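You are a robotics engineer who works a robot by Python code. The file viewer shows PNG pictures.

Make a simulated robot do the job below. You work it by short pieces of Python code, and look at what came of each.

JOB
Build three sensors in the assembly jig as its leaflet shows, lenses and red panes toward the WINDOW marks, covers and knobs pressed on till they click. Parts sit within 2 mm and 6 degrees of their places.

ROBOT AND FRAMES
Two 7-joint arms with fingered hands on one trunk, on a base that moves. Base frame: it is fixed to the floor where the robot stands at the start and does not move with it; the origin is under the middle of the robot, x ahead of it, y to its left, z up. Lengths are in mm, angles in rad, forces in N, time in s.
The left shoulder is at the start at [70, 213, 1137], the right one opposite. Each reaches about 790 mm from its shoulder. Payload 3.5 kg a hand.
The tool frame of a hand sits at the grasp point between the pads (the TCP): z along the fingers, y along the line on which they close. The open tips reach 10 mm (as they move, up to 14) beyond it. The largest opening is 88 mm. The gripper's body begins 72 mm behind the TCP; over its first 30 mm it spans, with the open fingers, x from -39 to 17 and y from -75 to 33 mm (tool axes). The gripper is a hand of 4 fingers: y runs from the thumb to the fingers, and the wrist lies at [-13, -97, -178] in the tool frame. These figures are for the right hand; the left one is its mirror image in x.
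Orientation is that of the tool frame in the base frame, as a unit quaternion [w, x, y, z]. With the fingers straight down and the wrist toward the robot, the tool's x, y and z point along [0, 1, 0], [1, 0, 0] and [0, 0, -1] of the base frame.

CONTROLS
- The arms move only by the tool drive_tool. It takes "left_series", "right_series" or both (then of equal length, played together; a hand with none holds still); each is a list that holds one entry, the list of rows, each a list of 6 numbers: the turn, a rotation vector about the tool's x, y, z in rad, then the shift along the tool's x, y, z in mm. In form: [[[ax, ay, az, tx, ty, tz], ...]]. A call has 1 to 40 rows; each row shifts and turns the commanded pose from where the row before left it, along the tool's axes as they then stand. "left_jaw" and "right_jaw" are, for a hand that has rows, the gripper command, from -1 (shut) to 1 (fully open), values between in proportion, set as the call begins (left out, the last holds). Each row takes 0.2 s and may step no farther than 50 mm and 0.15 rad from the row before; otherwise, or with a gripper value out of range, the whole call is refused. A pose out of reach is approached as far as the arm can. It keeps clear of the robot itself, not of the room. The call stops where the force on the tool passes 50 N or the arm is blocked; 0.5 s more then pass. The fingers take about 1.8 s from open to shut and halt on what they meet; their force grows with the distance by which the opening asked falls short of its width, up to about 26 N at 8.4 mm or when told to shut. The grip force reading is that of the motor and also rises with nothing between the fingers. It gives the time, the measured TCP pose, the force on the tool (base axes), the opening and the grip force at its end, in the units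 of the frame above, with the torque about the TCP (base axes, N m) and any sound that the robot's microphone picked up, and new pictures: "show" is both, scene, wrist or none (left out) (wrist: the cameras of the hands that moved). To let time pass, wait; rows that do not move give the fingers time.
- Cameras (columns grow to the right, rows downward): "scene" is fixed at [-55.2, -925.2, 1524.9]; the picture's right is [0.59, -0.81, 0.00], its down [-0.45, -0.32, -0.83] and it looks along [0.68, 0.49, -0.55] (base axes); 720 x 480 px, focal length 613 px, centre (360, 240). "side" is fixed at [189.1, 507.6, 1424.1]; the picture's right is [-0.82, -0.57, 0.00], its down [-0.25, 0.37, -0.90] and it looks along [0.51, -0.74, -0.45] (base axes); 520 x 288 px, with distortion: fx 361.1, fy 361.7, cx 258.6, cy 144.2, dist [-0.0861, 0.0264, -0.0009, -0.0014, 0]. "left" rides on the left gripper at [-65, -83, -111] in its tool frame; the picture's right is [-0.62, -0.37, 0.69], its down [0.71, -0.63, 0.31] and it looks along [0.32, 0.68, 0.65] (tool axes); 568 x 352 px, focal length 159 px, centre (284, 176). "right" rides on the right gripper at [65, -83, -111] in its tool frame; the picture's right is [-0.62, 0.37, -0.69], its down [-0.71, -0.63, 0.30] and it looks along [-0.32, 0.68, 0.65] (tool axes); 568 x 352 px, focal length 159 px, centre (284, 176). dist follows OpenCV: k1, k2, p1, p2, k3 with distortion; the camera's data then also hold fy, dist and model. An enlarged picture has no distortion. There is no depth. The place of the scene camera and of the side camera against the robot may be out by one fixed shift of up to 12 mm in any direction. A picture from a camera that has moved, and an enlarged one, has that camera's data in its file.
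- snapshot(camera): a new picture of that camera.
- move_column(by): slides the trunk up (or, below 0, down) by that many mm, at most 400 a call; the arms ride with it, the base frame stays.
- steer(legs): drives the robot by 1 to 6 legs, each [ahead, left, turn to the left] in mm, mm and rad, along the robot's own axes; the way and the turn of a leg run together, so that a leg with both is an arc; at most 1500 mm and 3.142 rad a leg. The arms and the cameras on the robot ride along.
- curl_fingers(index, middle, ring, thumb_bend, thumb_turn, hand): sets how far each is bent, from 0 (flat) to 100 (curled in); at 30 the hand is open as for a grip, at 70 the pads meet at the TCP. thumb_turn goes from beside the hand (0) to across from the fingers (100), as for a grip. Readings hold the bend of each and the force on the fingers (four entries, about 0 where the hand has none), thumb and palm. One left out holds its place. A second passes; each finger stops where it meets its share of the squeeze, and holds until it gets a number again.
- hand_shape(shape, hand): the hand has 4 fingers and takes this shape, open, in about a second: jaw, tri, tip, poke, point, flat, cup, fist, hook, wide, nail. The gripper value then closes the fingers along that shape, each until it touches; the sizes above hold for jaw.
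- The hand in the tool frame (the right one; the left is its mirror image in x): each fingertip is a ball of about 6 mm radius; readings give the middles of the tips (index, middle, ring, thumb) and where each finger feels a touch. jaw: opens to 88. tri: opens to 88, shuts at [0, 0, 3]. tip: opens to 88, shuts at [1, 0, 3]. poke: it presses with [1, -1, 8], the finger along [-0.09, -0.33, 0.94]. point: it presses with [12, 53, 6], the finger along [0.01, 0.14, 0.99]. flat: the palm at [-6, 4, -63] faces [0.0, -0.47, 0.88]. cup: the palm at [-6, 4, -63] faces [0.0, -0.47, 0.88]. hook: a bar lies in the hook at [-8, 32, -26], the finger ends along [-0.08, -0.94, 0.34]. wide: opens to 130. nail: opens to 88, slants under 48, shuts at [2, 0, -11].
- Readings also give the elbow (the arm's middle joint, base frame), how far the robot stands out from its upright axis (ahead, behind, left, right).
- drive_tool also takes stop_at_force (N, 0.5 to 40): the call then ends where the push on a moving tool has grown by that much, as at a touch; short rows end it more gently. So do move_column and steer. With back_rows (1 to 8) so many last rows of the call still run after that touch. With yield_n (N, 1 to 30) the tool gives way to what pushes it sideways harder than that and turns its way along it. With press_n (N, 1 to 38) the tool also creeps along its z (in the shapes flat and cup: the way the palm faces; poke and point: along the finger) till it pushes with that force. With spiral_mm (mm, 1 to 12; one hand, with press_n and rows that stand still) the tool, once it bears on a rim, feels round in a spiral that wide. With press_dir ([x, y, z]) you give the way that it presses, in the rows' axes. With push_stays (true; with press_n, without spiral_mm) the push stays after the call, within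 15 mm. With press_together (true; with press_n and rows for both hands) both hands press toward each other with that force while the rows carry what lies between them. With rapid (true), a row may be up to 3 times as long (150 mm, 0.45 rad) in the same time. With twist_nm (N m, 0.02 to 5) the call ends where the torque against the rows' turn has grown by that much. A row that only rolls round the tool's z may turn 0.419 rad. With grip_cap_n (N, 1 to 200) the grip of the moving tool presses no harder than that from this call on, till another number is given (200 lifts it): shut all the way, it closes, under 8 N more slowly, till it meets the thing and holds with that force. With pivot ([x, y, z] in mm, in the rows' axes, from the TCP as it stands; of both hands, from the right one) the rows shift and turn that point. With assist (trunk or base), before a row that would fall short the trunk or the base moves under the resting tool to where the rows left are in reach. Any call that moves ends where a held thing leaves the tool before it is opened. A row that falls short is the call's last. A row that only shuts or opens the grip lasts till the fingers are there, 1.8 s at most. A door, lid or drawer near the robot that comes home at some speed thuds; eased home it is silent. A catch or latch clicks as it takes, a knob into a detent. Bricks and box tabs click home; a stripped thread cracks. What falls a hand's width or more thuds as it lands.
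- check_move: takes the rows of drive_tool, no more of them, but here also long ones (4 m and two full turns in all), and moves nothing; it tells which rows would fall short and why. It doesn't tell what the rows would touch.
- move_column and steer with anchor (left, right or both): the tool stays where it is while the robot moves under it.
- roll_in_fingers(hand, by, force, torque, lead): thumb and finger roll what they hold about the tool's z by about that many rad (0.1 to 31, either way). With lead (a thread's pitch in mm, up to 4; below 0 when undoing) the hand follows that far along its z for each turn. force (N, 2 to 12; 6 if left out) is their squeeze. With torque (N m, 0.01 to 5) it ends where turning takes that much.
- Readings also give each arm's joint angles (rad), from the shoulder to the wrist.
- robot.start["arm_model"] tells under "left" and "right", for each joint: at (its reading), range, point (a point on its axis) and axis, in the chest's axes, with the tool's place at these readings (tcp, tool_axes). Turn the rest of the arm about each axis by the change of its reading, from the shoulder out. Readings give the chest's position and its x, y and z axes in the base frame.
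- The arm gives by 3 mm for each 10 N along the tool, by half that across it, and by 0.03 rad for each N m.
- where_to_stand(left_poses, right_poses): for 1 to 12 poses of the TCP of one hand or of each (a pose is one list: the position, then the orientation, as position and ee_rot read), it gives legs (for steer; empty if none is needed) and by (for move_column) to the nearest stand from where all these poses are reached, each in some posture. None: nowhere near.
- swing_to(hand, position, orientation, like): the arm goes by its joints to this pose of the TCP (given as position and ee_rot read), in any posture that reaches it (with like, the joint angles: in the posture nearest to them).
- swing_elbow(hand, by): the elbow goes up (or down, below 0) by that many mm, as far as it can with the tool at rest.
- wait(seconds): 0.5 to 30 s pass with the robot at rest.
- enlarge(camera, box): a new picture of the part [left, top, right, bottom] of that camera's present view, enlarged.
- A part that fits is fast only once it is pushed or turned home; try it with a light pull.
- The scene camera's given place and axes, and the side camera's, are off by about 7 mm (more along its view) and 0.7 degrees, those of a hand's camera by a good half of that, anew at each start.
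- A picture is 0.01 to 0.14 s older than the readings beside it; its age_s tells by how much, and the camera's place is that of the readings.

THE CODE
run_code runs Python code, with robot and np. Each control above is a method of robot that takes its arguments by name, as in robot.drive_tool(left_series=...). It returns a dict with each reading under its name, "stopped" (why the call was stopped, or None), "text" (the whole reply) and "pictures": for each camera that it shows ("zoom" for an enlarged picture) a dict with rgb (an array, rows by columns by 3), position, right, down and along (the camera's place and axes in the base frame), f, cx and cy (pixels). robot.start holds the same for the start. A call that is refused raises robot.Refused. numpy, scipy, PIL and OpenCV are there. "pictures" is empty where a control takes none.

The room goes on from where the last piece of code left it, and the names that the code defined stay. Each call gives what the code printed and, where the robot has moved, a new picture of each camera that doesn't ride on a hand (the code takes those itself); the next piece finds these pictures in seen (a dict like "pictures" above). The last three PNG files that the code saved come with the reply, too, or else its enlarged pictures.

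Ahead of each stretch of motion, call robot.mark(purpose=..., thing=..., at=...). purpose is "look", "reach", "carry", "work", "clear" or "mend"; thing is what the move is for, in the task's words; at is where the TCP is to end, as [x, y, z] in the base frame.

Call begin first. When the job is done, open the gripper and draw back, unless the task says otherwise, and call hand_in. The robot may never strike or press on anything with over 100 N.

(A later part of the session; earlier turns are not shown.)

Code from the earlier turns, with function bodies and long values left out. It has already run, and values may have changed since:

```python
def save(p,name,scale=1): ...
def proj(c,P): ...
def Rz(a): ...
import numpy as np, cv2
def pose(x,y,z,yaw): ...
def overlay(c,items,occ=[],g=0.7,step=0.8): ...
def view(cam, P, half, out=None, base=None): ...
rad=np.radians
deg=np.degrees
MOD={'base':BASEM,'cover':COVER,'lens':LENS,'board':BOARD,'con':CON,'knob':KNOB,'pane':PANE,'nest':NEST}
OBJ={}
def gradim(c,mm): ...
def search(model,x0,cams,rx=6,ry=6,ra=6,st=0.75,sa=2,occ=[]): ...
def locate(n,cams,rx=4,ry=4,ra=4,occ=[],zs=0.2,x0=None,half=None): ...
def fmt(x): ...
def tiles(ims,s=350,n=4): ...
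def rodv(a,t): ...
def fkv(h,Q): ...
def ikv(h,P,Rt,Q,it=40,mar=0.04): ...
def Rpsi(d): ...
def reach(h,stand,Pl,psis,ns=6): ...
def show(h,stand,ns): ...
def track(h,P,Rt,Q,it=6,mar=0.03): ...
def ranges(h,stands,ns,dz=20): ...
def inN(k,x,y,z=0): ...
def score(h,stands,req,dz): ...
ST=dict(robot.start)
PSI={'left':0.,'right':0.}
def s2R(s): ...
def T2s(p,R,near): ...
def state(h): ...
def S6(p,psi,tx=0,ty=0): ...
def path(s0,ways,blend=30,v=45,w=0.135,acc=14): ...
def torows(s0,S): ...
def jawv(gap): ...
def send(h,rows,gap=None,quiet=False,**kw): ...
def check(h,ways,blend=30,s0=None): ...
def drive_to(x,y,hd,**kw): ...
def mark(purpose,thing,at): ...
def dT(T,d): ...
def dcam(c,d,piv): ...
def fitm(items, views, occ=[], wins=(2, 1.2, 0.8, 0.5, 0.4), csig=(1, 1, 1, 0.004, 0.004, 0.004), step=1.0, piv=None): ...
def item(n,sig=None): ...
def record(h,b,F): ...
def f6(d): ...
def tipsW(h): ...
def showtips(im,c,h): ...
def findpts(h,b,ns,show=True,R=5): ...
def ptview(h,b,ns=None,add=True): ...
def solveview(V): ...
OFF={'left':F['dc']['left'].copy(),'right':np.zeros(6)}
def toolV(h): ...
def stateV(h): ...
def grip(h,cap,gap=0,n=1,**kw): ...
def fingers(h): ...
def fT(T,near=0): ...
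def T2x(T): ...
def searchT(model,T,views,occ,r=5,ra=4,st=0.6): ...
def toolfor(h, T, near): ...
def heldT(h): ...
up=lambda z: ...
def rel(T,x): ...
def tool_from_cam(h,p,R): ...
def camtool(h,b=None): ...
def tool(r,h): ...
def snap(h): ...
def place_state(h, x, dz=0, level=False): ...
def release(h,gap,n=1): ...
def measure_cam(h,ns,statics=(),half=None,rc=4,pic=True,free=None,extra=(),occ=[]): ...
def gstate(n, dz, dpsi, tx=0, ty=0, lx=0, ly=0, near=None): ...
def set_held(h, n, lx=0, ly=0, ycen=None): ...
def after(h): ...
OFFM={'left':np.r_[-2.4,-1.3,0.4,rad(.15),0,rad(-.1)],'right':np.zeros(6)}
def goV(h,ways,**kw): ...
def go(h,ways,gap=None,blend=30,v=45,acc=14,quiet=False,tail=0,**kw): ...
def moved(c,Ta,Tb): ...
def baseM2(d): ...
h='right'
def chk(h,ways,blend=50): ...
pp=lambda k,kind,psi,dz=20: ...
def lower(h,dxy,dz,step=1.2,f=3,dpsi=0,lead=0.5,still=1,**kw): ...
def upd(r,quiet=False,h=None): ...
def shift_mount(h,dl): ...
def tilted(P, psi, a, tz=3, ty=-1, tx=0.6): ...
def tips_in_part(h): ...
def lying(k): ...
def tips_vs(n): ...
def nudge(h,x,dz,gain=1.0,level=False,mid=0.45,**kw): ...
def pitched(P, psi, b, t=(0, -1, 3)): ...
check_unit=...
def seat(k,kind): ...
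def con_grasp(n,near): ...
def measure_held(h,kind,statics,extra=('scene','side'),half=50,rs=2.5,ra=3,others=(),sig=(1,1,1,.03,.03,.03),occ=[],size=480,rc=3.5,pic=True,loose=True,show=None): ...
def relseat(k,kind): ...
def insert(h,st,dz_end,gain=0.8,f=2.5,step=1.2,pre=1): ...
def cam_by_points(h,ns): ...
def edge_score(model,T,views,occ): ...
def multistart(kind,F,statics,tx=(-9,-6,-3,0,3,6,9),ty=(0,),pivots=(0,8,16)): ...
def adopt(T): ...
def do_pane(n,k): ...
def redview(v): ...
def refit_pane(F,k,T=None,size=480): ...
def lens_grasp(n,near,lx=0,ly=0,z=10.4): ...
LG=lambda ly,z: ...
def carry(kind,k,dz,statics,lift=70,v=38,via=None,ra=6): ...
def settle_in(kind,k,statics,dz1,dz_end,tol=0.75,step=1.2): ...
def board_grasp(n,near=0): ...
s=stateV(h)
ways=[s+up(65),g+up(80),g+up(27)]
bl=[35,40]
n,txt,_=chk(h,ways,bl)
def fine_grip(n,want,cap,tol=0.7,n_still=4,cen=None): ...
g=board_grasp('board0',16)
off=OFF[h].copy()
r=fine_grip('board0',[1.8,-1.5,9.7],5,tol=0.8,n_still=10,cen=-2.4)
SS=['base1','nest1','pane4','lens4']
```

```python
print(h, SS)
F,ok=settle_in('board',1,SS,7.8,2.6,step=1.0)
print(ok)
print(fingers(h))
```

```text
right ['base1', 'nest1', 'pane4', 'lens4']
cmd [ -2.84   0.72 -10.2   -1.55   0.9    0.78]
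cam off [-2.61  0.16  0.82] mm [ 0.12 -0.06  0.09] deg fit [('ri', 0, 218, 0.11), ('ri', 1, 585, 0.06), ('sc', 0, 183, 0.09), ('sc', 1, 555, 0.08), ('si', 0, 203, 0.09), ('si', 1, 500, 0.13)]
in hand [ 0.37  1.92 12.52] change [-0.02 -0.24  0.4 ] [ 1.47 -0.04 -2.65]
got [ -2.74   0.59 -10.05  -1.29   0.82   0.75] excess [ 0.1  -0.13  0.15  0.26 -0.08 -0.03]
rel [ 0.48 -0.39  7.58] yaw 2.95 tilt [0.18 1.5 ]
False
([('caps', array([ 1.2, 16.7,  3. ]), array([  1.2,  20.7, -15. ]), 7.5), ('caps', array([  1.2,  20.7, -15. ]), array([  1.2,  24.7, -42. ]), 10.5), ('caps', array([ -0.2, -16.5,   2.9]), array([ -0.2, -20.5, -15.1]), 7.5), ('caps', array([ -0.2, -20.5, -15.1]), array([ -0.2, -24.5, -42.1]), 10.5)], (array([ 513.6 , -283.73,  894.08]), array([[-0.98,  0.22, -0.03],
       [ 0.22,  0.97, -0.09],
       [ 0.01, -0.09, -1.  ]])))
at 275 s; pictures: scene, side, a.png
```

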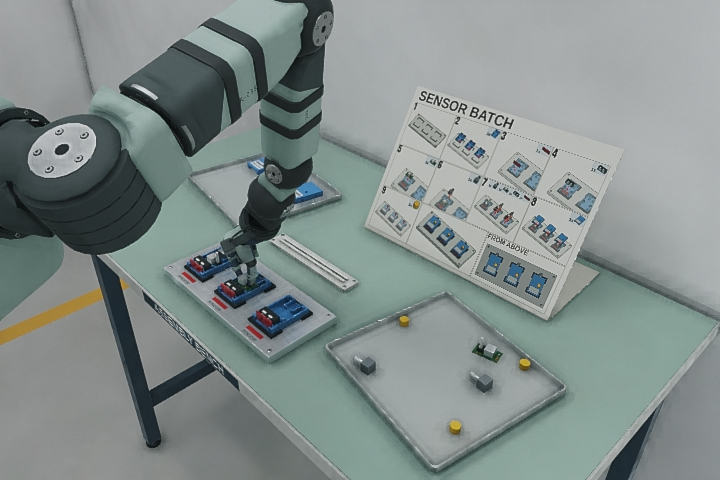

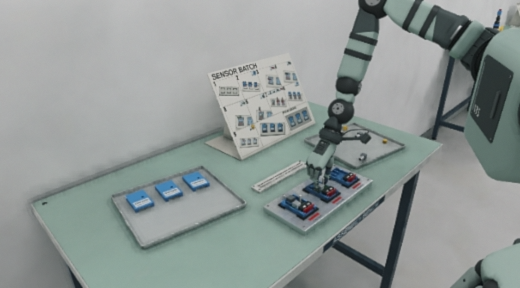

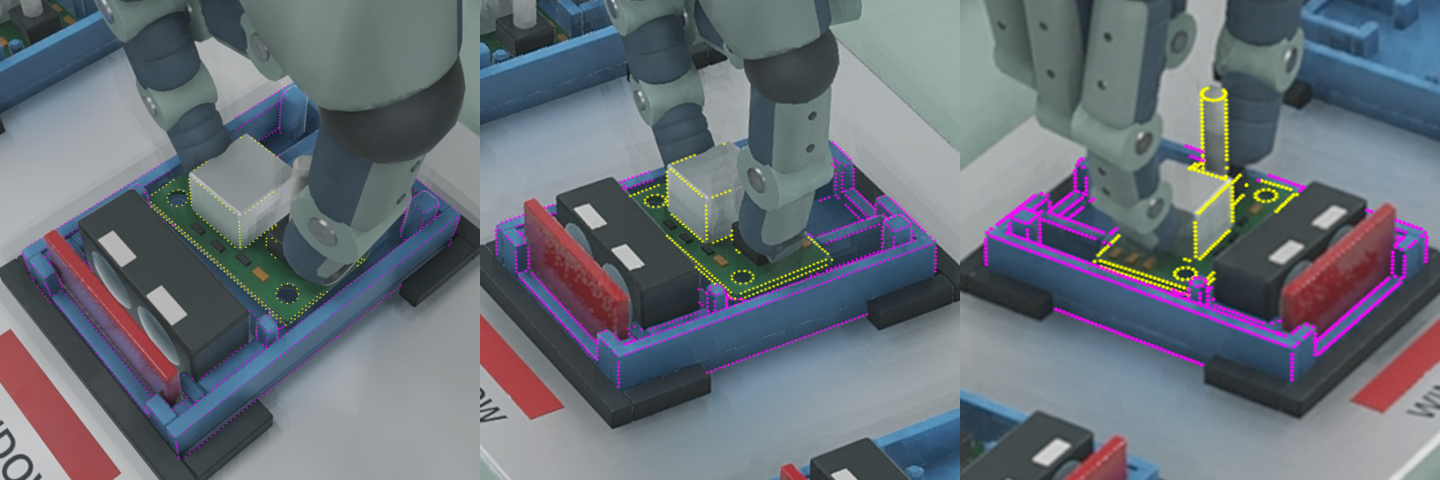

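```python
import inspect
save(np.zeros((8,8,3),np.uint8),'a.png') if False else None
```

```text
at 275 s; pictures: none, as the robot has not moved
```

```python
st=seat(1,'board').copy(); st[3]-=rad(0.6)
s,r=insert(h,st,2.6,gain=0.8,step=1.0,pre=1)
F=measure_held(h,'board',SS,rs=1.5,ra=4,sig=(1,1,1.5,.06,.06,.06)); print('got',stateV(h)-s); relseat(1,'board'); print(ST['right_fingertips'],ST['right_touch'])
```

```text
cmd [-0.45  0.46 -4.98 -3.55  0.13  0.3 ]
right t 277.1 s [ 515.8 -283.6  889.3   73.9   -4.7    2. ] F [0.4, -0.3, -0.7] gap 19.8 ff [2.7, 0.0, 0.1, 0.0, 2.6, 0.1]
pane4 moved [-0.01 -0.31]
cam off [-2.08  0.42  0.07] mm [ 0.08 -0.04  0.02] deg fit [('ri', 0, 125, 0.05), ('ri', 1, 583, 0.07), ('sc', 0, 89, 0.09), ('sc', 1, 593, 0.08), ('si', 0, 131, 0.11), ('si', 1, 496, 0.11)]
in hand [ 0.93  1.62 12.17] change [ 0.56 -0.3  -0.35] [0.55 0.82 0.68]
got [ 0.09  0.55 -4.68 -3.55  0.28  0.05]
rel [-0.06  0.03  3.28] yaw -1.32 tilt [0.88 1.76]
[[1.2, 16.7, 3.0], [-6.8, -2.6, -44.6], [-20.8, -4.9, -51.1], [1.3, -16.7, 3.4]] [[0.8, 12.6, 4.9], None, None, [-0.3, -12.5, 3.4]]
at 277 s; pictures: scene, side, a.png
```

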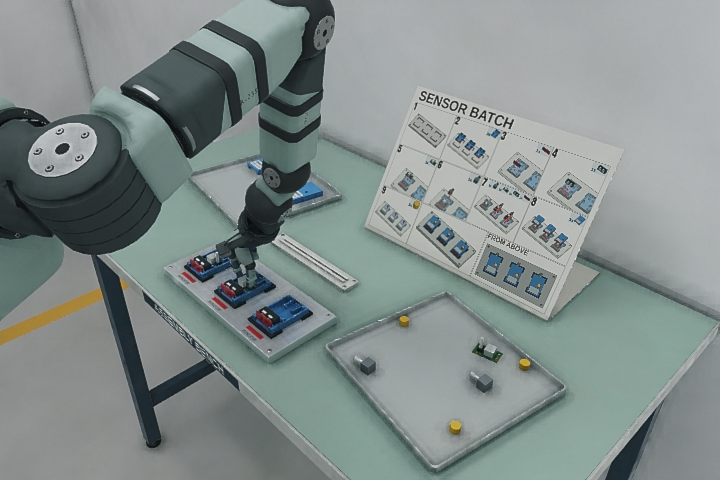

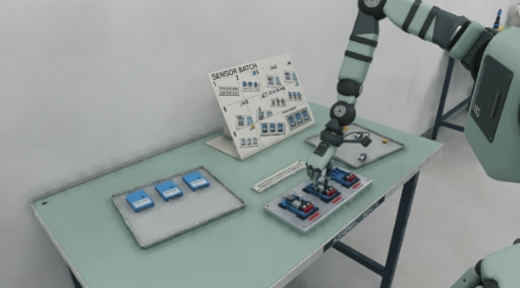

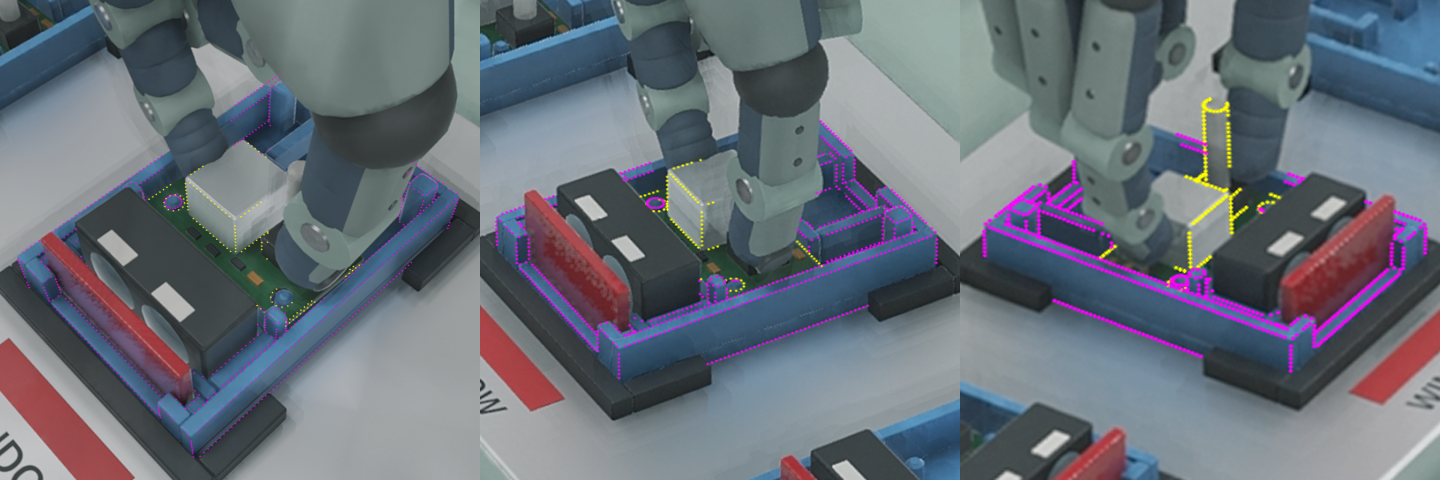

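```python
mark('clear','circuit board',stateV(h)+up(60))
r=release(h,29.5)
OBJ['board4']=seat(1,'board').copy()
fg=[fingers(h)]
b=snap(h)
vs=[view(c,OBJ['base1'][:3]+[0,0,10],50) for c in ('scene','side')]
vh=dcam(view(h,OBJ['base1'][:3]+[0,0,10],50,base=b),OFF[h],tool(ST,h)[0])
F=fitm([item('board4',(1.5,1.5,2,.06,.06,.06))]+[item(n) for n in SS],[vh]+vs,occ=fg,wins=(2,1.5,1,.6,.4),csig=(1.5,1.5,1.5,.004,.004,.004),piv=toolV(h)[0])
print('board4',fT(rel(F['T'][0],seat(1,'board')))); OBJ['board4']=T2x(F['T'][0])
x,i,vs2=locate('board2',['scene','side']); print(x,deg(x[3]),i,OBJ['board2'])
save(tiles([overlay(v,[(MOD['board'],F['T'][0])],fg+[item(n)[:2] for n in SS],step=1.0) for v in F['views']]+[overlay(v,[(MOD['board'],pose(*x))],[],step=1.0) for v in vs2],400,3),'a.png')
```

```text
right t 278.5 s [ 515.8 -283.8  889.3   73.9   -4.7    2.1] F [0.0, -0.5, 0.23] gap 28.6 ff [0.9, 0.1, 0.1, 0.0, 0.0, 0.0]
board4 [0.41 0.44 0.22] yaw 0.26 tilt [-0.46  0.02]
[ 626.74 -687.51  857.62    3.16] 181.16560385069522 [('scene', 394, 0.1), ('side', 143, 0.1)] [ 626.7  -687.49  857.72    3.16]
at 279 s; pictures: scene, side, a.png
```

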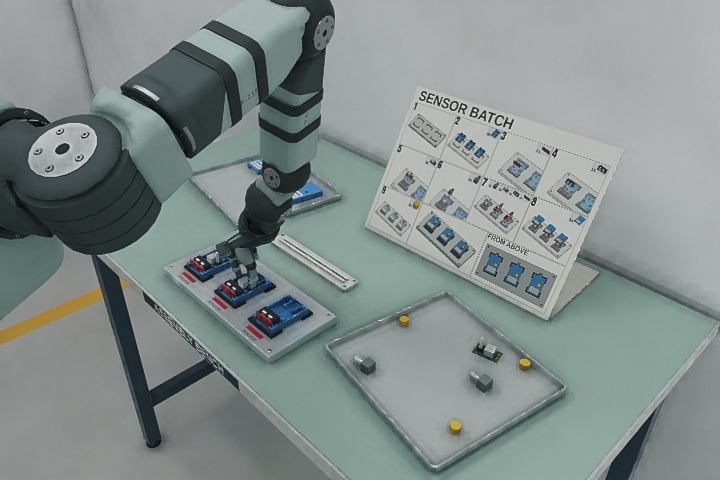

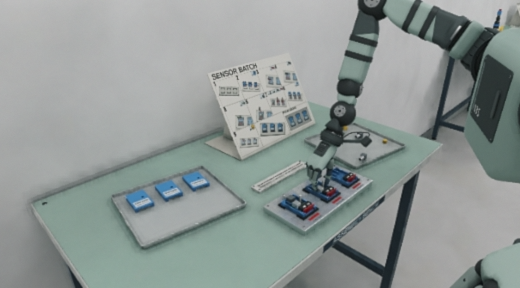

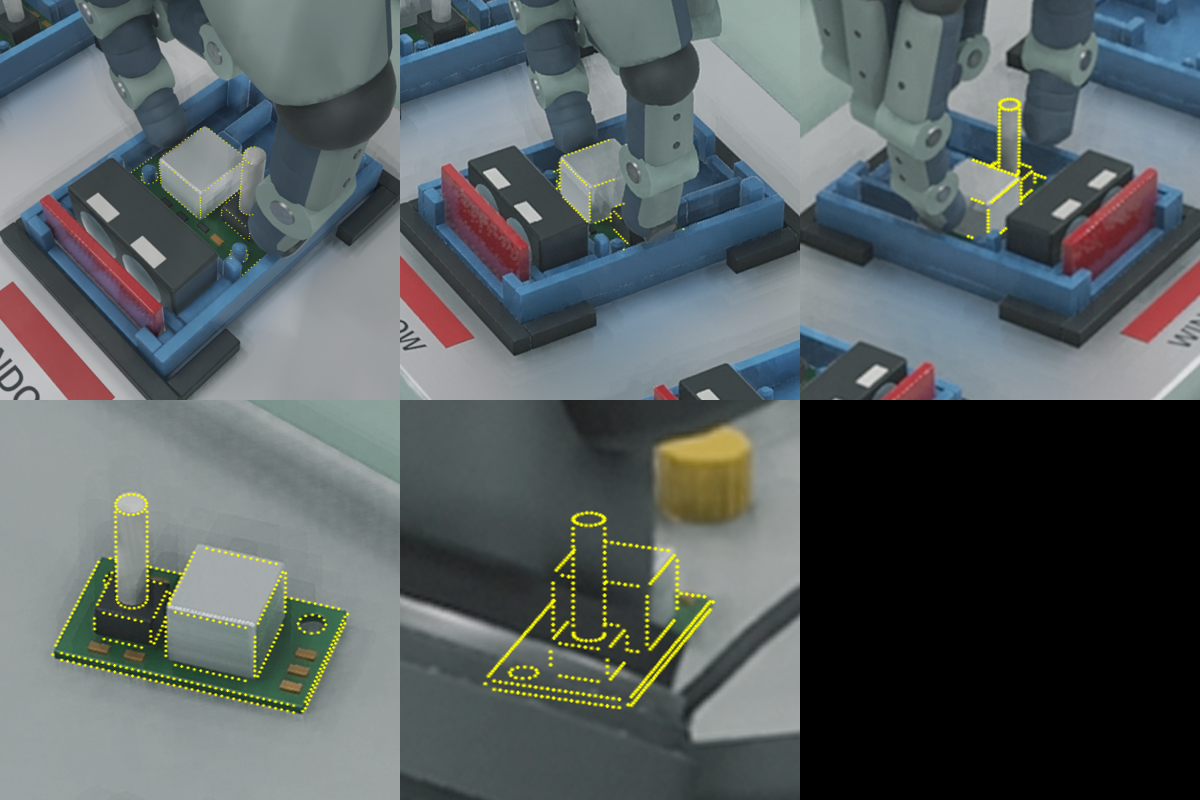

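```python
g=board_grasp('board2',-89); s=stateV(h); print(g)
ways=[s+up(65),g+up(85),g+up(27)]; bl=[30,40]
n,txt,S=chk(h,ways,bl); print(n,txt)
if txt=='every row is in reach':
    mark('reach','circuit board',g)
    r=goV(h,ways,blend=bl,acc=10,tail=2)
    F=measure_cam(h,['board2'],extra=('scene',),free=['board2']); tips_vs('board2')
```

```text
[ 624.89 -687.12  870.36  -88.83    5.5     0.11]
26 every row is in reach
right t 285.3 s [ 624.6 -689.4  895.8  -89.     5.3    0.6] F [0.3, -0.4, 0.5] gap 29.0 ff [0.0, 0.1, 0.0, 0.1, 0.1, 0.0]
board2 moved [-0.1  -0.07 -0.01] -0.08
cam off [-2.91  3.16  0.96] mm [-0.06  0.01  0.02] deg [('ri', 0, 394, 0.1), ('sc', 0, 389, 0.1)]
toolV [ 621.74 -686.23  896.72  -88.94    5.22    0.6 ]
tips in part frame [[5.6, 18.8, 32.9], [5.0, -24.1, 37.7]]
at 285 s; pictures: scene, side, a.png
```

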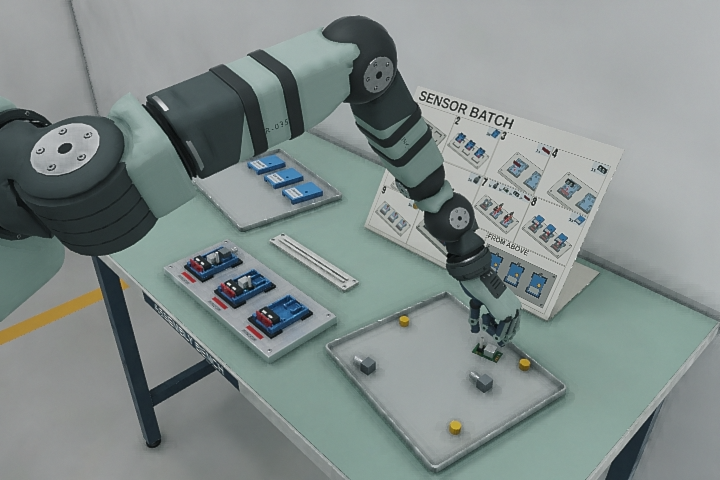

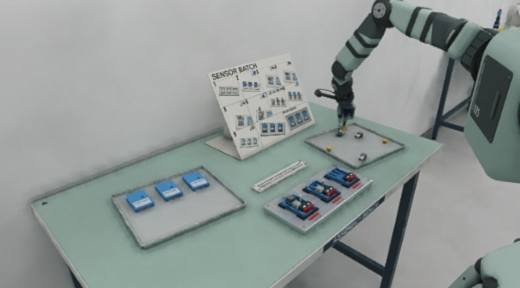

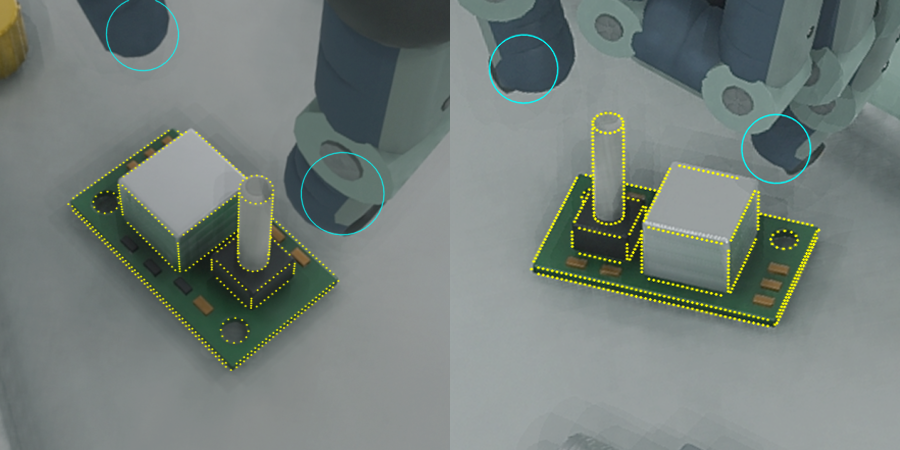

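```python
g=board_grasp('board2',-89)
r=goV(h,[g+up(14),g+up(.4)],gap=36,acc=5,v=8,blend=5,tail=2)
F=measure_cam(h,['board2'],extra=('scene',)); tips_vs('board2'); print(ST['right_fingertips'])
```

```text
right t 286.8 s [ 626.8 -688.7  870.5  -88.9    5.6    0.2] F [-0.6, 0.1, 0.1] gap 34.3 ff [0.0, 0.0, 0.0, 0.0, 0.0, 0.0]
cam off [-2.38  1.48  0.75] mm [-0.03 -0.05 -0.  ] deg [('ri', 0, 306, 0.11), ('sc', 0, 314, 0.08)]
toolV [ 624.38 -687.19  871.22  -88.95    5.6     0.14]
tips in part frame [[2.1, 24.2, 8.0], [2.1, -24.6, 13.5]]
[[0.1, 25.0, 3.1], [-7.0, -4.0, -38.9], [-21.9, -6.7, -47.1], [0.1, -24.1, 2.4]]
at 287 s; pictures: scene, side, a.png
```

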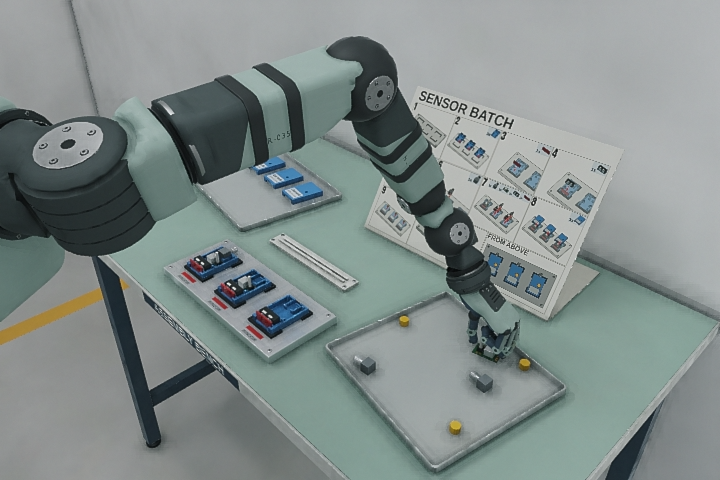

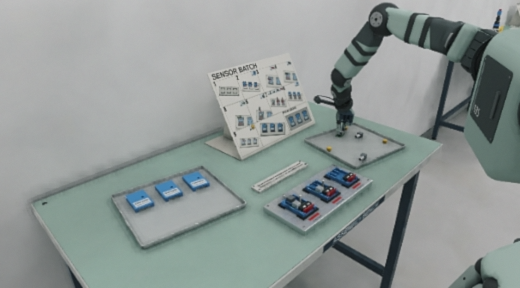

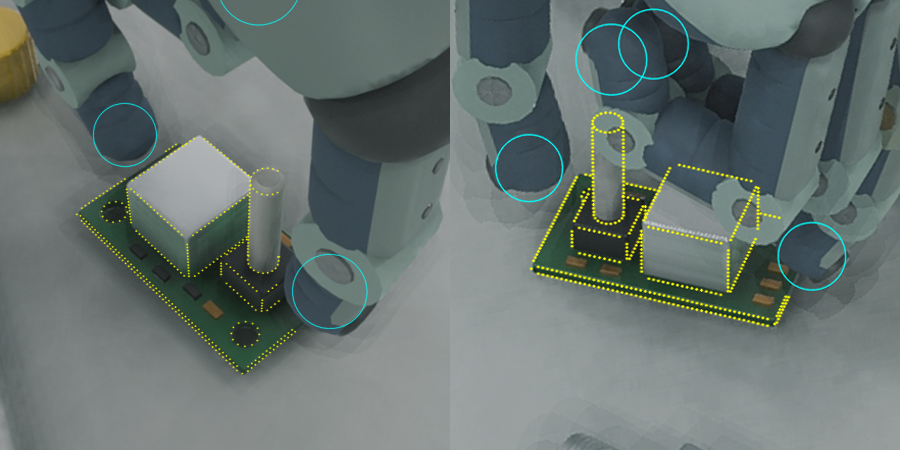

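```python
r=fine_grip('board2',[1.9,-1.5,9.7],5,tol=0.8,n_still=10,cen=-2.4); tips_in_part(h); print(r['right_touch'])
SS=['base2','nest2','pane5','lens5']
ff=r['right_finger forces']
if ff[0]>2.5 and ff[4]>2.5 and 17<r['right_finger_gap']<24:
    F=carry('board',2,19,SS,lift=65)
```

```text
pinch error [0.21 1.25 1.03]
right t 289.8 s [ 627.4 -689.4  868.8  -88.8    5.6    0.2] F [-0.07, -0.12, 0.05] gap 17.9 ff [3.7, 0.1, 0.0, 0.0, 3.4, 0.0]
tips [[0.2, 16.5, 4.1], [-6.5, -2.5, -44.9], [-21.6, -5.1, -51.8], [-0.1, -17.5, 2.7]]
predicted in hand [ 2.02  1.89 12.38]
tips in part: index [ 1.79 15.35  6.81] thumb [  2.13 -18.35  11.53] bend [59.0, 98.0, 99.0, 61.0, 100.0]
[[-1.2, 11.8, 3.7], None, None, [-1.9, -12.6, 3.0]]
27 every row is in reach
right t 296.1 s [ 502.1 -383.4  905.1   78.9   -5.6    0.5] F [-1.1, 0.0, -0.4] gap 20.3 ff [3.8, 0.0, 0.0, 0.1, 3.7, 0.1]
[[0.1, 14.9, 2.4], [-6.5, -2.5, -44.9], [-21.6, -5.1, -51.8], [-0.1, -17.5, 2.7]] [465.8, -510.9, 1376.3]
pane5 moved [0.02 0.52]
lens5 moved [0.3  0.05]
cam off [-2.5   1.   -0.27] mm [ 0.08 -0.11  0.01] deg fit [('ri', 0, 213, 0.08), ('ri', 1, 660, 0.06), ('sc', 0, 228, 0.12), ('sc', 1, 602, 0.07), ('si', 0, 242, 0.11), ('si', 1, 576, 0.1)]
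in hand [-0.06  1.46 11.43] change [-2.09 -0.43 -0.94] [ 0.29  0.53 -4.93]
rel [ 4.94 -0.1  19.41] yaw 4.45 tilt [0.44 0.19]
tips in part: index [ 0.87 14.19  7.75] thumb [ -1.67 -18.    10.44] bend [60.0, 97.0, 99.0, 61.0, 100.0]
at 296 s; pictures: scene, side, a.png
```

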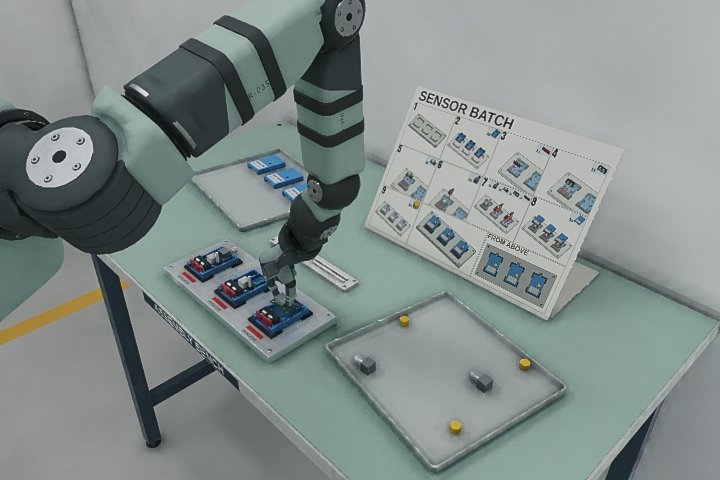

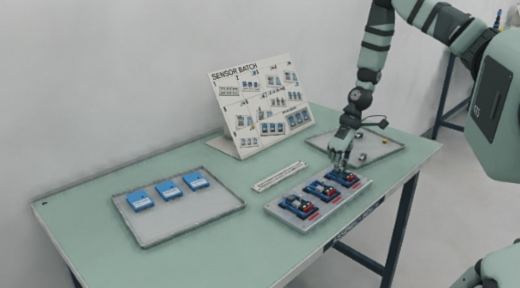

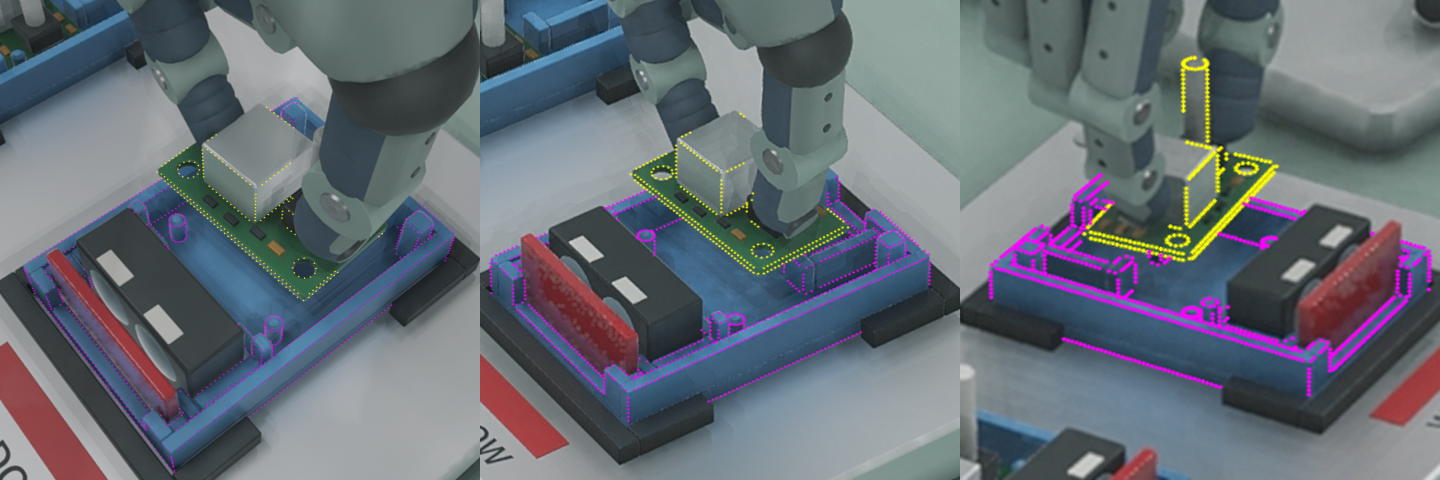

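```python
F,ok=settle_in('board',2,SS,7.8,2.6,step=1.0)
print(ok,ST['right_finger forces'],ST['right_touch']); tips_in_part(h)
```

```text
cmd [ -4.46   0.92 -11.62  -4.47   0.12  -0.04]
cam off [-3.1   0.07 -0.58] mm [-0.   -0.09  0.05] deg fit [('ri', 0, 214, 0.11), ('ri', 1, 616, 0.06), ('sc', 0, 223, 0.11), ('sc', 1, 555, 0.08), ('si', 0, 243, 0.14), ('si', 1, 507, 0.1)]
in hand [ 0.07  1.45 11.36] change [ 0.14 -0.01 -0.07] [-0.17  0.32 -0.24]
got [ -4.04   0.41 -11.33  -4.44   0.29   0.11] excess [ 0.42 -0.51  0.28  0.04  0.17  0.15]
rel [ 0.85 -0.4   8.17] yaw 0.24 tilt [ 0.51 -0.34]
False [3.8, 0.1, 0.1, 0.0, 3.5, 0.0] [[-0.2, 11.8, 4.2], None, None, [-2.4, -12.7, 3.4]]
tips in part: index [ 1.02 14.2   7.64] thumb [ -1.66 -17.97  10.42] bend [60.0, 97.0, 99.0, 61.0, 100.0]
at 298 s; pictures: scene, side, a.png
```

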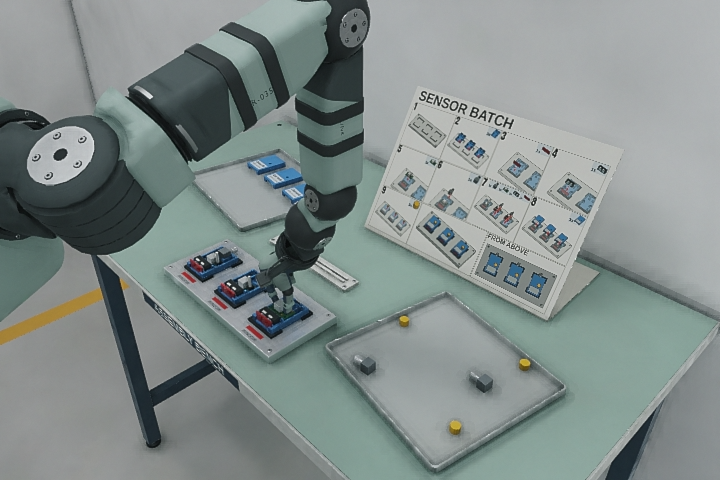

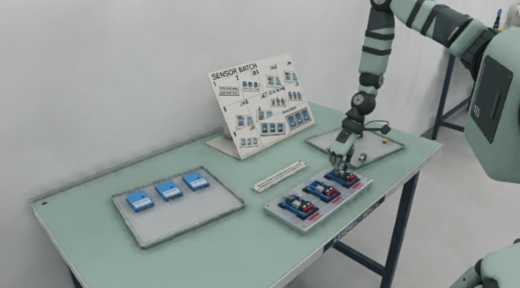

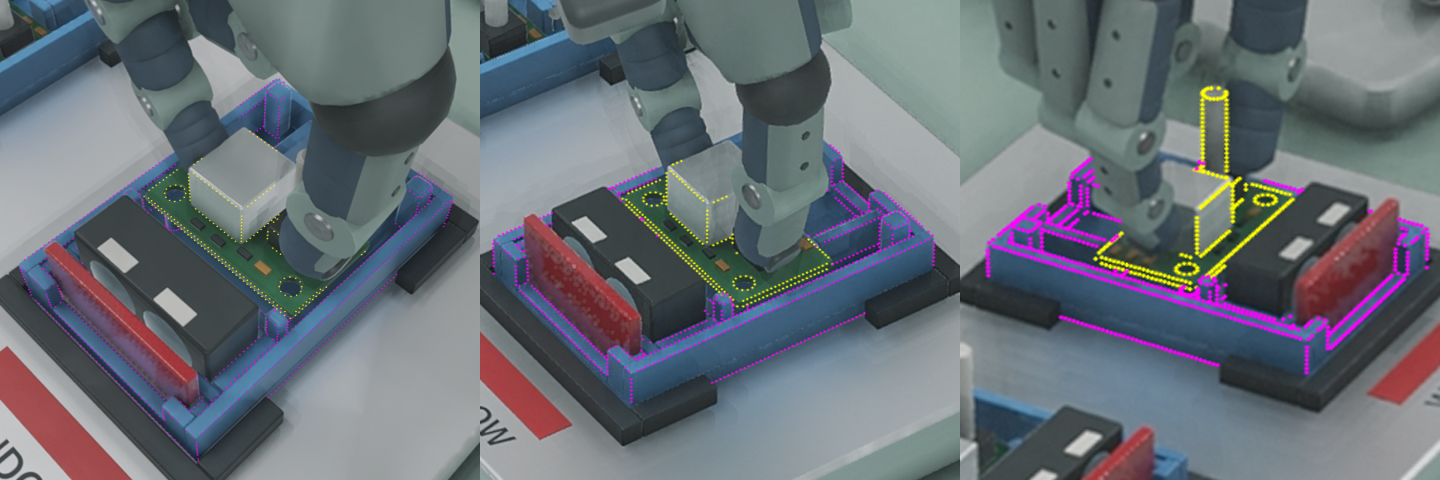

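```python
s,r=insert(h,seat(2,'board'),2.4,gain=0.85,step=1.0,pre=1)
F=measure_held(h,'board',SS,rs=1.5,ra=3,sig=(1,1,1.5,.06,.06,.06)); print('got',stateV(h)-s); e=relseat(2,'board')
```

```text
cmd [-0.76  0.55 -5.77 -0.24  0.    0.02]
right t 300.1 s [ 495.9 -382.2  886.7   74.5   -5.3    0.6] F [1.0, 0.3, -0.7] gap 20.4 ff [3.7, 0.0, 0.1, 0.0, 3.6, 0.1]
cam off [-1.14  0.59  0.71] mm [ 0.04 -0.12  0.09] deg fit [('ri', 0, 112, 0.06), ('ri', 1, 605, 0.07), ('sc', 0, 84, 0.08), ('sc', 1, 580, 0.08), ('si', 0, 117, 0.11), ('si', 1, 504, 0.11)]
in hand [ 0.13  1.17 11.01] change [ 0.06 -0.28 -0.35] [ 0.71 -0.39  0.22]
got [-0.77  0.4  -6.09  0.03 -0.05  0.03]
rel [-0.05 -0.52  2.47] yaw 0.03 tilt [0.18 0.46]
at 300 s; pictures: scene, side, a.png
```

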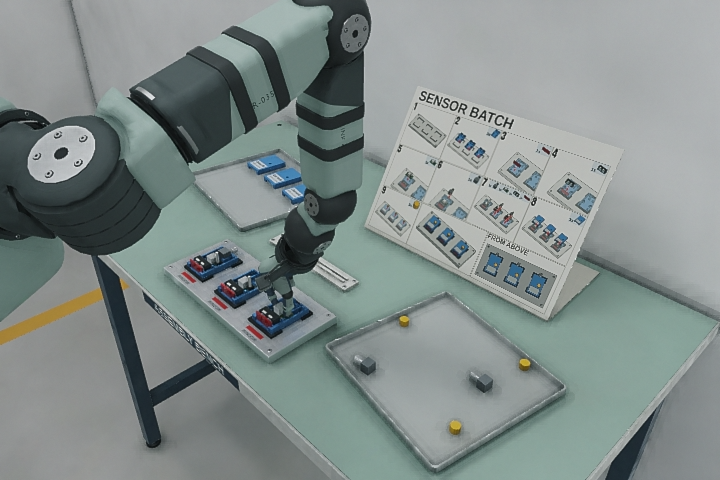

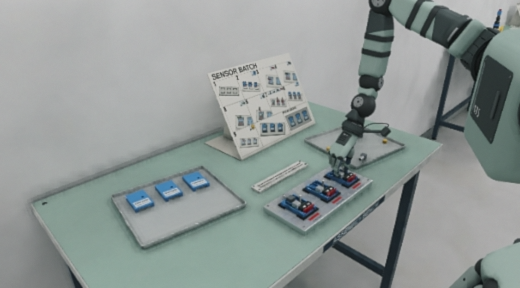

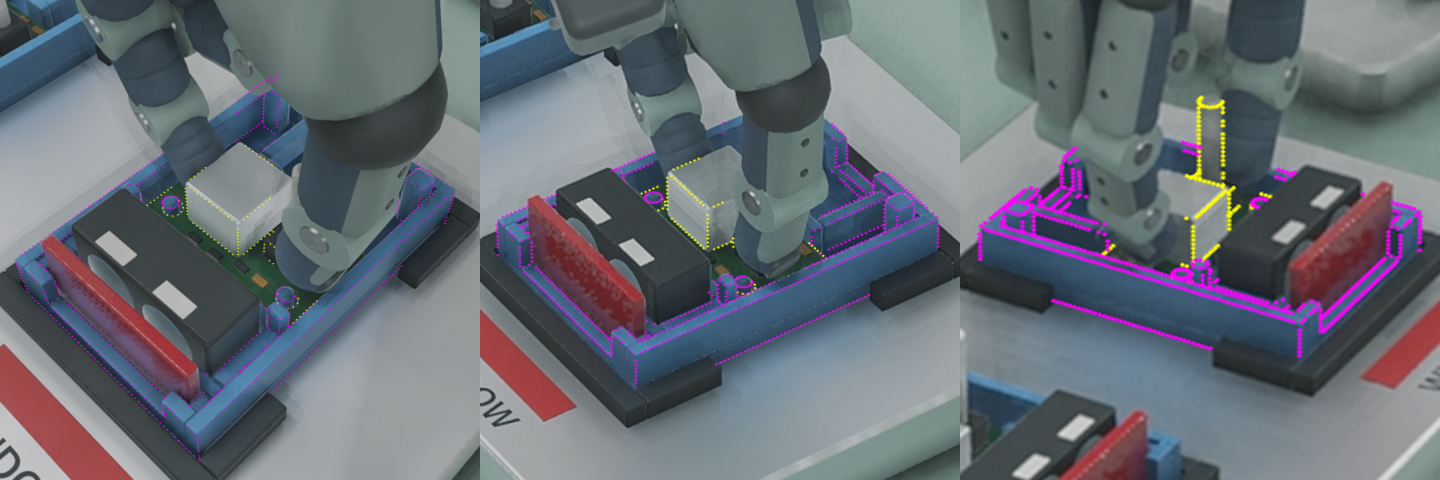

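```python
def check_released(n,k,kind,SS):
    OBJ[n]=seat(k,kind).copy(); fg=[fingers(h)]; b=snap(h); c=OBJ['base%d'%k][:3]+[0,0,10]
    vs=[view(cm,c,50) for cm in ('scene','side')]
    vh=dcam(view(h,c,50,base=b),OFF[h],tool(ST,h)[0])
    F=fitm([item(n,(1.5,1.5,2,.06,.06,.06))]+[item(m) for m in SS],[vh]+vs,occ=fg,wins=(2,1.5,1,.6,.4),csig=(1.5,1.5,1.5,.004,.004,.004),piv=toolV(h)[0])
    e=rel(F['T'][0],seat(k,kind)); print(n,fT(e)); OBJ[n]=T2x(F['T'][0])
    return e,[overlay(v,[(MOD[kind],F['T'][0])],fg+[item(m)[:2] for m in SS],step=1.0) for v in F['views']]
mark('clear','circuit board',stateV(h)+up(60))
r=release(h,29.5)
e,ims=check_released('board5',2,'board',SS)
for n in ['con1','con2']:
    x,i,vs2=locate(n,['scene']); print(n,x,deg(x[3]),i,OBJ[n]); ims.append(overlay(vs2[0],[(MOD['con'],pose(*x))],[],step=1.0))
save(tiles(ims,400,3),'a.png')
```

```text
right t 301.8 s [ 495.4 -383.6  887.8   74.4   -5.3    0.6] F [-0.07, -0.75, 0.19] gap 29.3 ff [2.7, 0.0, 0.0, 0.1, 0.0, 0.0]
board5 [ 0.2  -0.29  0.21] yaw 0.11 tilt [-0.28  0.01]
con1 [ 488.2  -557.76  857.75    1.45] 83.00562363433657 [('scene', 161, 0.11)] [ 488.31 -557.87  857.77    1.46]
con2 [ 558.78 -714.88  857.76    1.31] 75.04652981790777 [('scene', 158, 0.12)] [ 558.84 -714.93  857.79    1.31]
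at 302 s; pictures: scene, side, a.png
```

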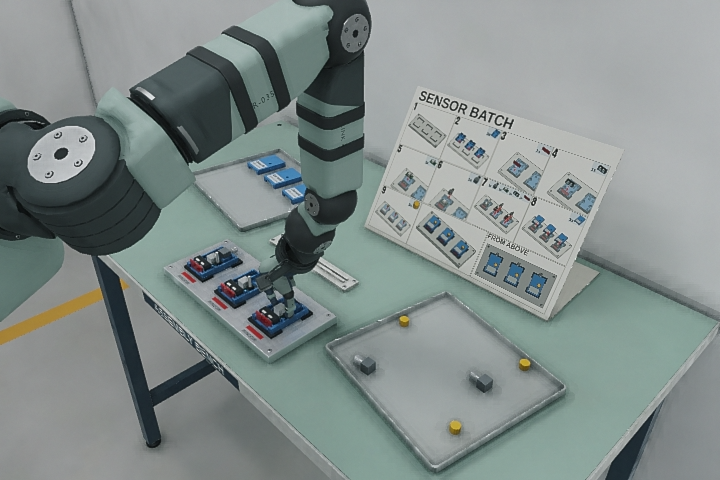

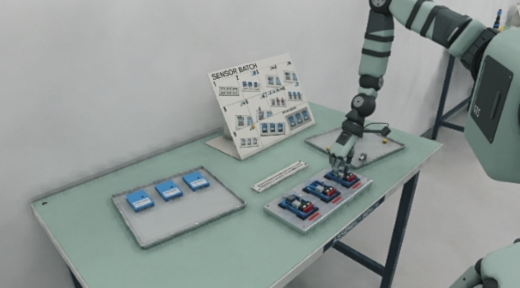

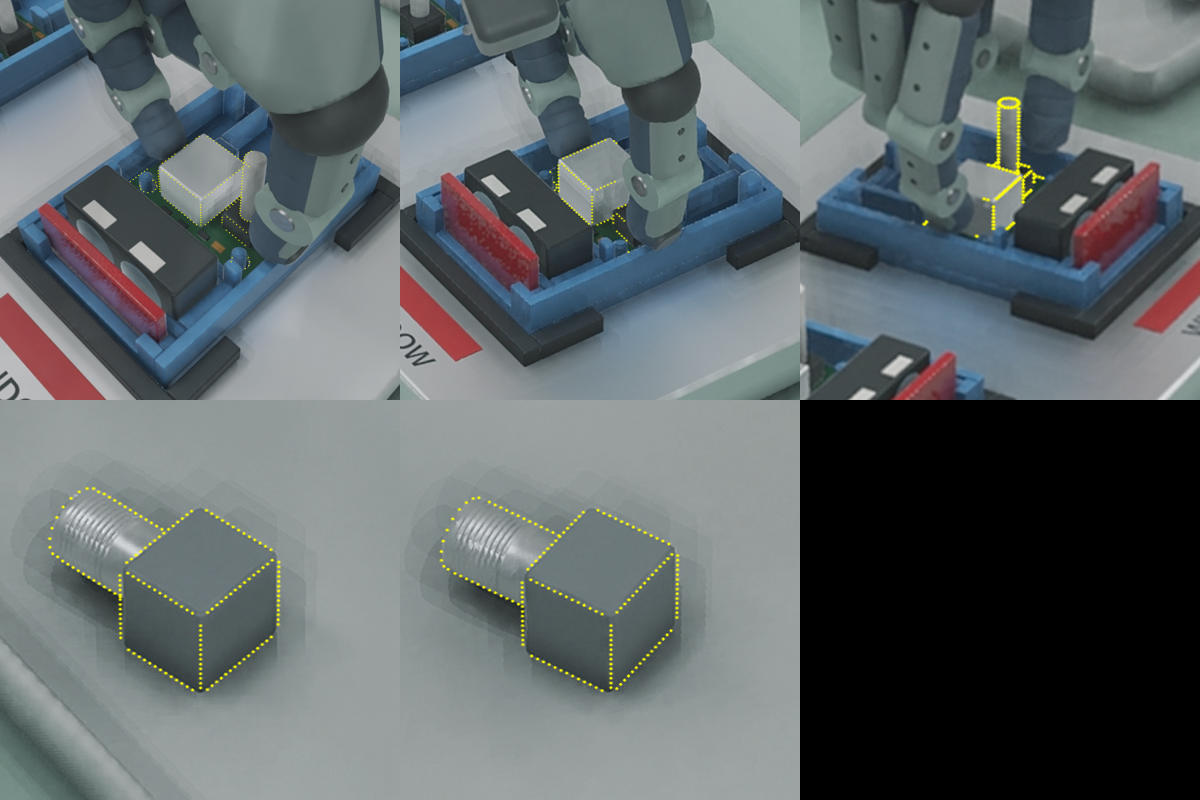

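```python
print(ST['right_touch'],ST['right_fingertips']); tips_vs('base2')
g=con_grasp('con1',174); s=stateV(h); print(g)
dy=np.r_[Rz(OBJ['base2'][3])@[0,-1.2,0],0,0,0]
ways=[s+dy+up(2.5),s+dy+up(65),g+up(70),g+up(22)]; bl=[1,30,35]
n,txt,S=chk(h,ways,bl); print(n,txt); print(path(state(h),ways,bl,45,acc=8)[:6]-state(h))
```

```text
[[2.8, 25.1, 5.7], None, None, None] [[0.5, 19.4, 2.8], [-6.5, -2.5, -44.9], [-21.6, -5.1, -51.8], [0.2, -22.4, 3.1]]
tips in part frame [[3.0, 16.9, 14.1], [-0.2, -24.6, 17.5]]
[ 487.72 -560.42  871.17  173.56    0.      0.  ]
18 every row is in reach
[[ -1.36  -0.59   7.57   0.09   0.04  -0.13]
 [ -1.36  -0.59  23.29   0.09   0.04  -0.13]
 [ -1.38  -1.01  46.86   0.32   0.05  -0.13]
 [ -1.67  -9.04  65.01   4.83   0.29  -0.15]
 [ -2.1  -21.04  64.29  11.58   0.65  -0.18]
 [ -2.59 -34.55  63.34  19.17   1.05  -0.22]]
at 302 s; pictures: scene, side
```

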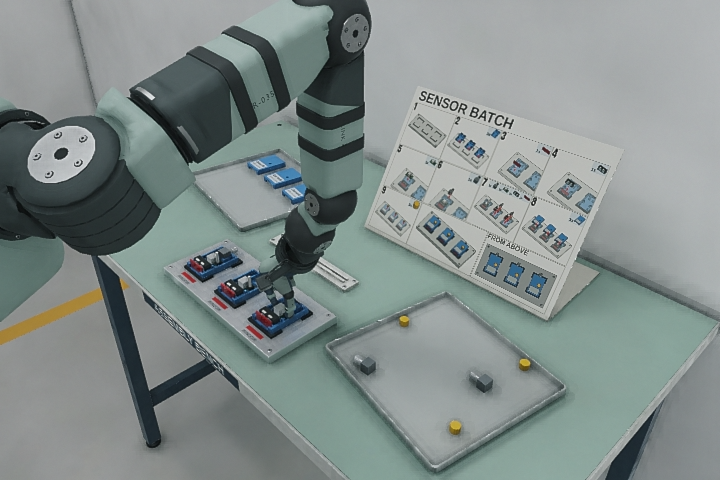

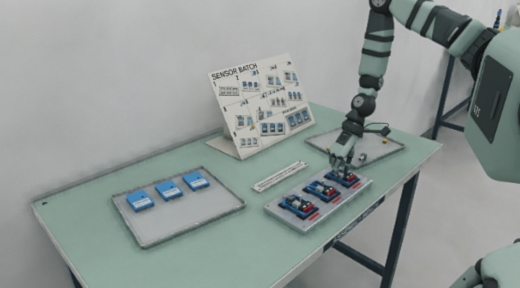

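```python
def goV2(h,pre,ways,gap=None,blend=30,v=45,acc=10,tail=2,**kw):
    # pre: explicit first states (V frame), then a smooth path
    d=state(h)-stateV(h); s0=state(h); P=[np.array(w)+d for w in pre]
    S=path(P[-1] if P else s0,[np.array(w)+d for w in ways],blend,v,acc=acc)
    if tail:
        a=S[-2] if len(S)>1 else s0; e=S[-1]; S=np.vstack([S[:-1],e+(a-e)*0.35,e+(a-e)*0.08]+[e]*(tail-1 if tail>1 else 1))
    S=np.vstack(P+[S]); r=send(h,torows(s0,S),gap,**kw)
    if not r.get('stopped'): PSI[h]=S[-1][3]
    r=upd(r,False,h); OFF[h]=OFFM[h].copy(); return r
dy=np.r_[Rz(OBJ['base2'][3])@[0,-2.2,0],0,0,0]
mark('reach','connector',g)
r=goV2(h,[s+dy+up(.5),s+dy+up(3)],[s+dy+up(65),g+up(70),g+up(22)],blend=[30,35],acc=10)
F=measure_cam(h,['con1'],extra=('scene',),free=['con1']); tips_vs('con1')
F2=check_unit(2,['pane5','lens5','board5'])
```

```text
right t 306.8 s [ 490.5 -559.2  890.9  173.2   -0.1    0.3] F [0.2, 0.5, 0.5] gap 29.0 ff [0.1, 0.0, 0.0, 0.1, 0.0, 0.0]
con1 moved [-0.11  0.27 -0.01] -0.78
cam off [-1.87  0.08  1.54] mm [0.01 0.01 0.03] deg [('ri', 0, 97, 0.09), ('sc', 0, 102, 0.08)]
toolV [ 488.64 -559.13  892.45  173.28   -0.1     0.28]
tips in part frame [[-2.4, 19.9, 32.2], [-1.5, -23.0, 31.5]]
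base2 [0.51 0.53 0.2 ] yaw 0.02 tilt [0.01 0.01]
pane5 [ 0.37 -0.06 -0.34] yaw -0.53 tilt [-0.73  0.72]
lens5 [-0.68  0.08 -0.16] yaw 0.13 tilt [0.62 0.04]
board5 [ 0.12 -0.39  0.25] yaw 0.06 tilt [ 0.21 -0.39]
at 307 s; pictures: scene, side, a.png, b.png
```

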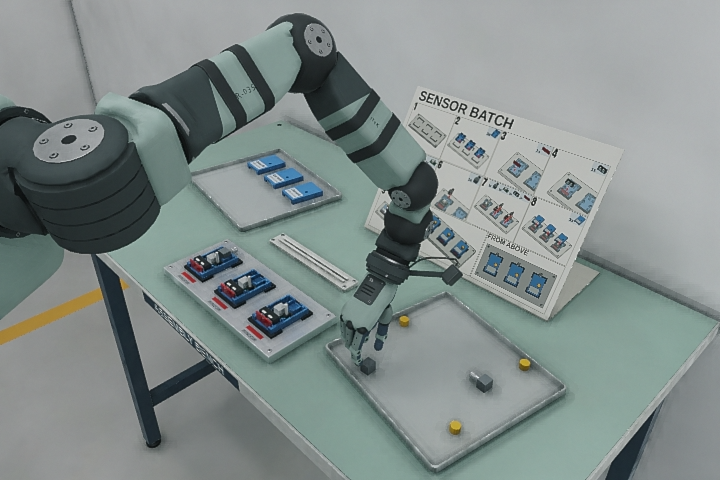

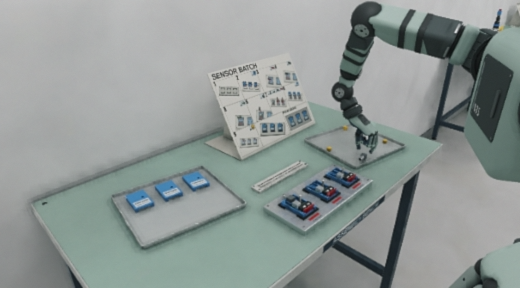

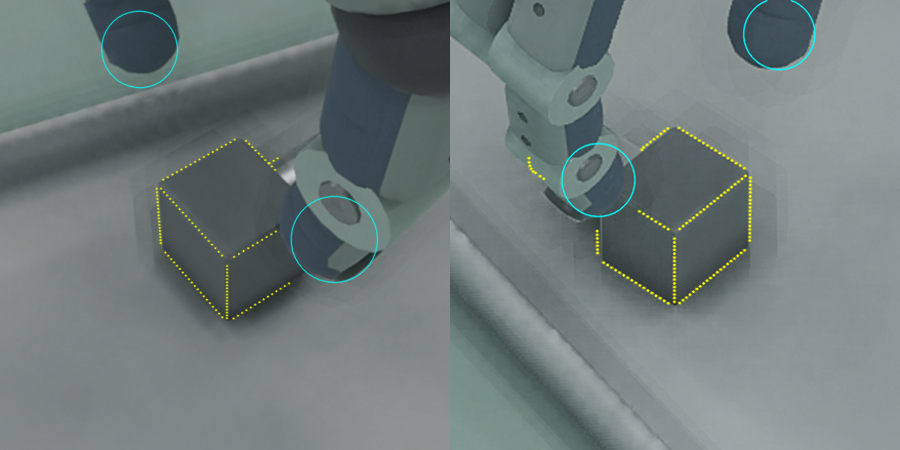

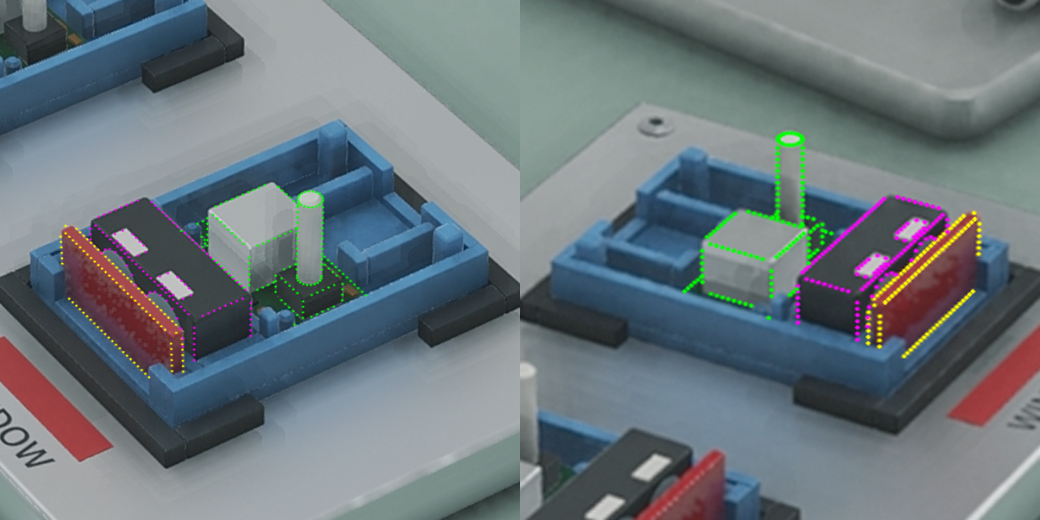

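```python
v=view('scene',OBJ['con1'][:3]+[0,0,8],70)
im=v['rgb'].copy(); T=pose(*OBJ['con1'])
for y,c in [(20,(0,255,0)),(30,(255,255,0)),(40,(255,0,0)),(50,(0,0,255))]:
    P=np.array([T[0]+T[1]@[x,y,10] for x in np.arange(-30,31,3)]); 
    for u in proj(v,P): cv2.circle(im,(int(u[0]),int(u[1])),2,c,-1)
save(im,'a.png')
```

```text
at 307 s; pictures: a.png
```

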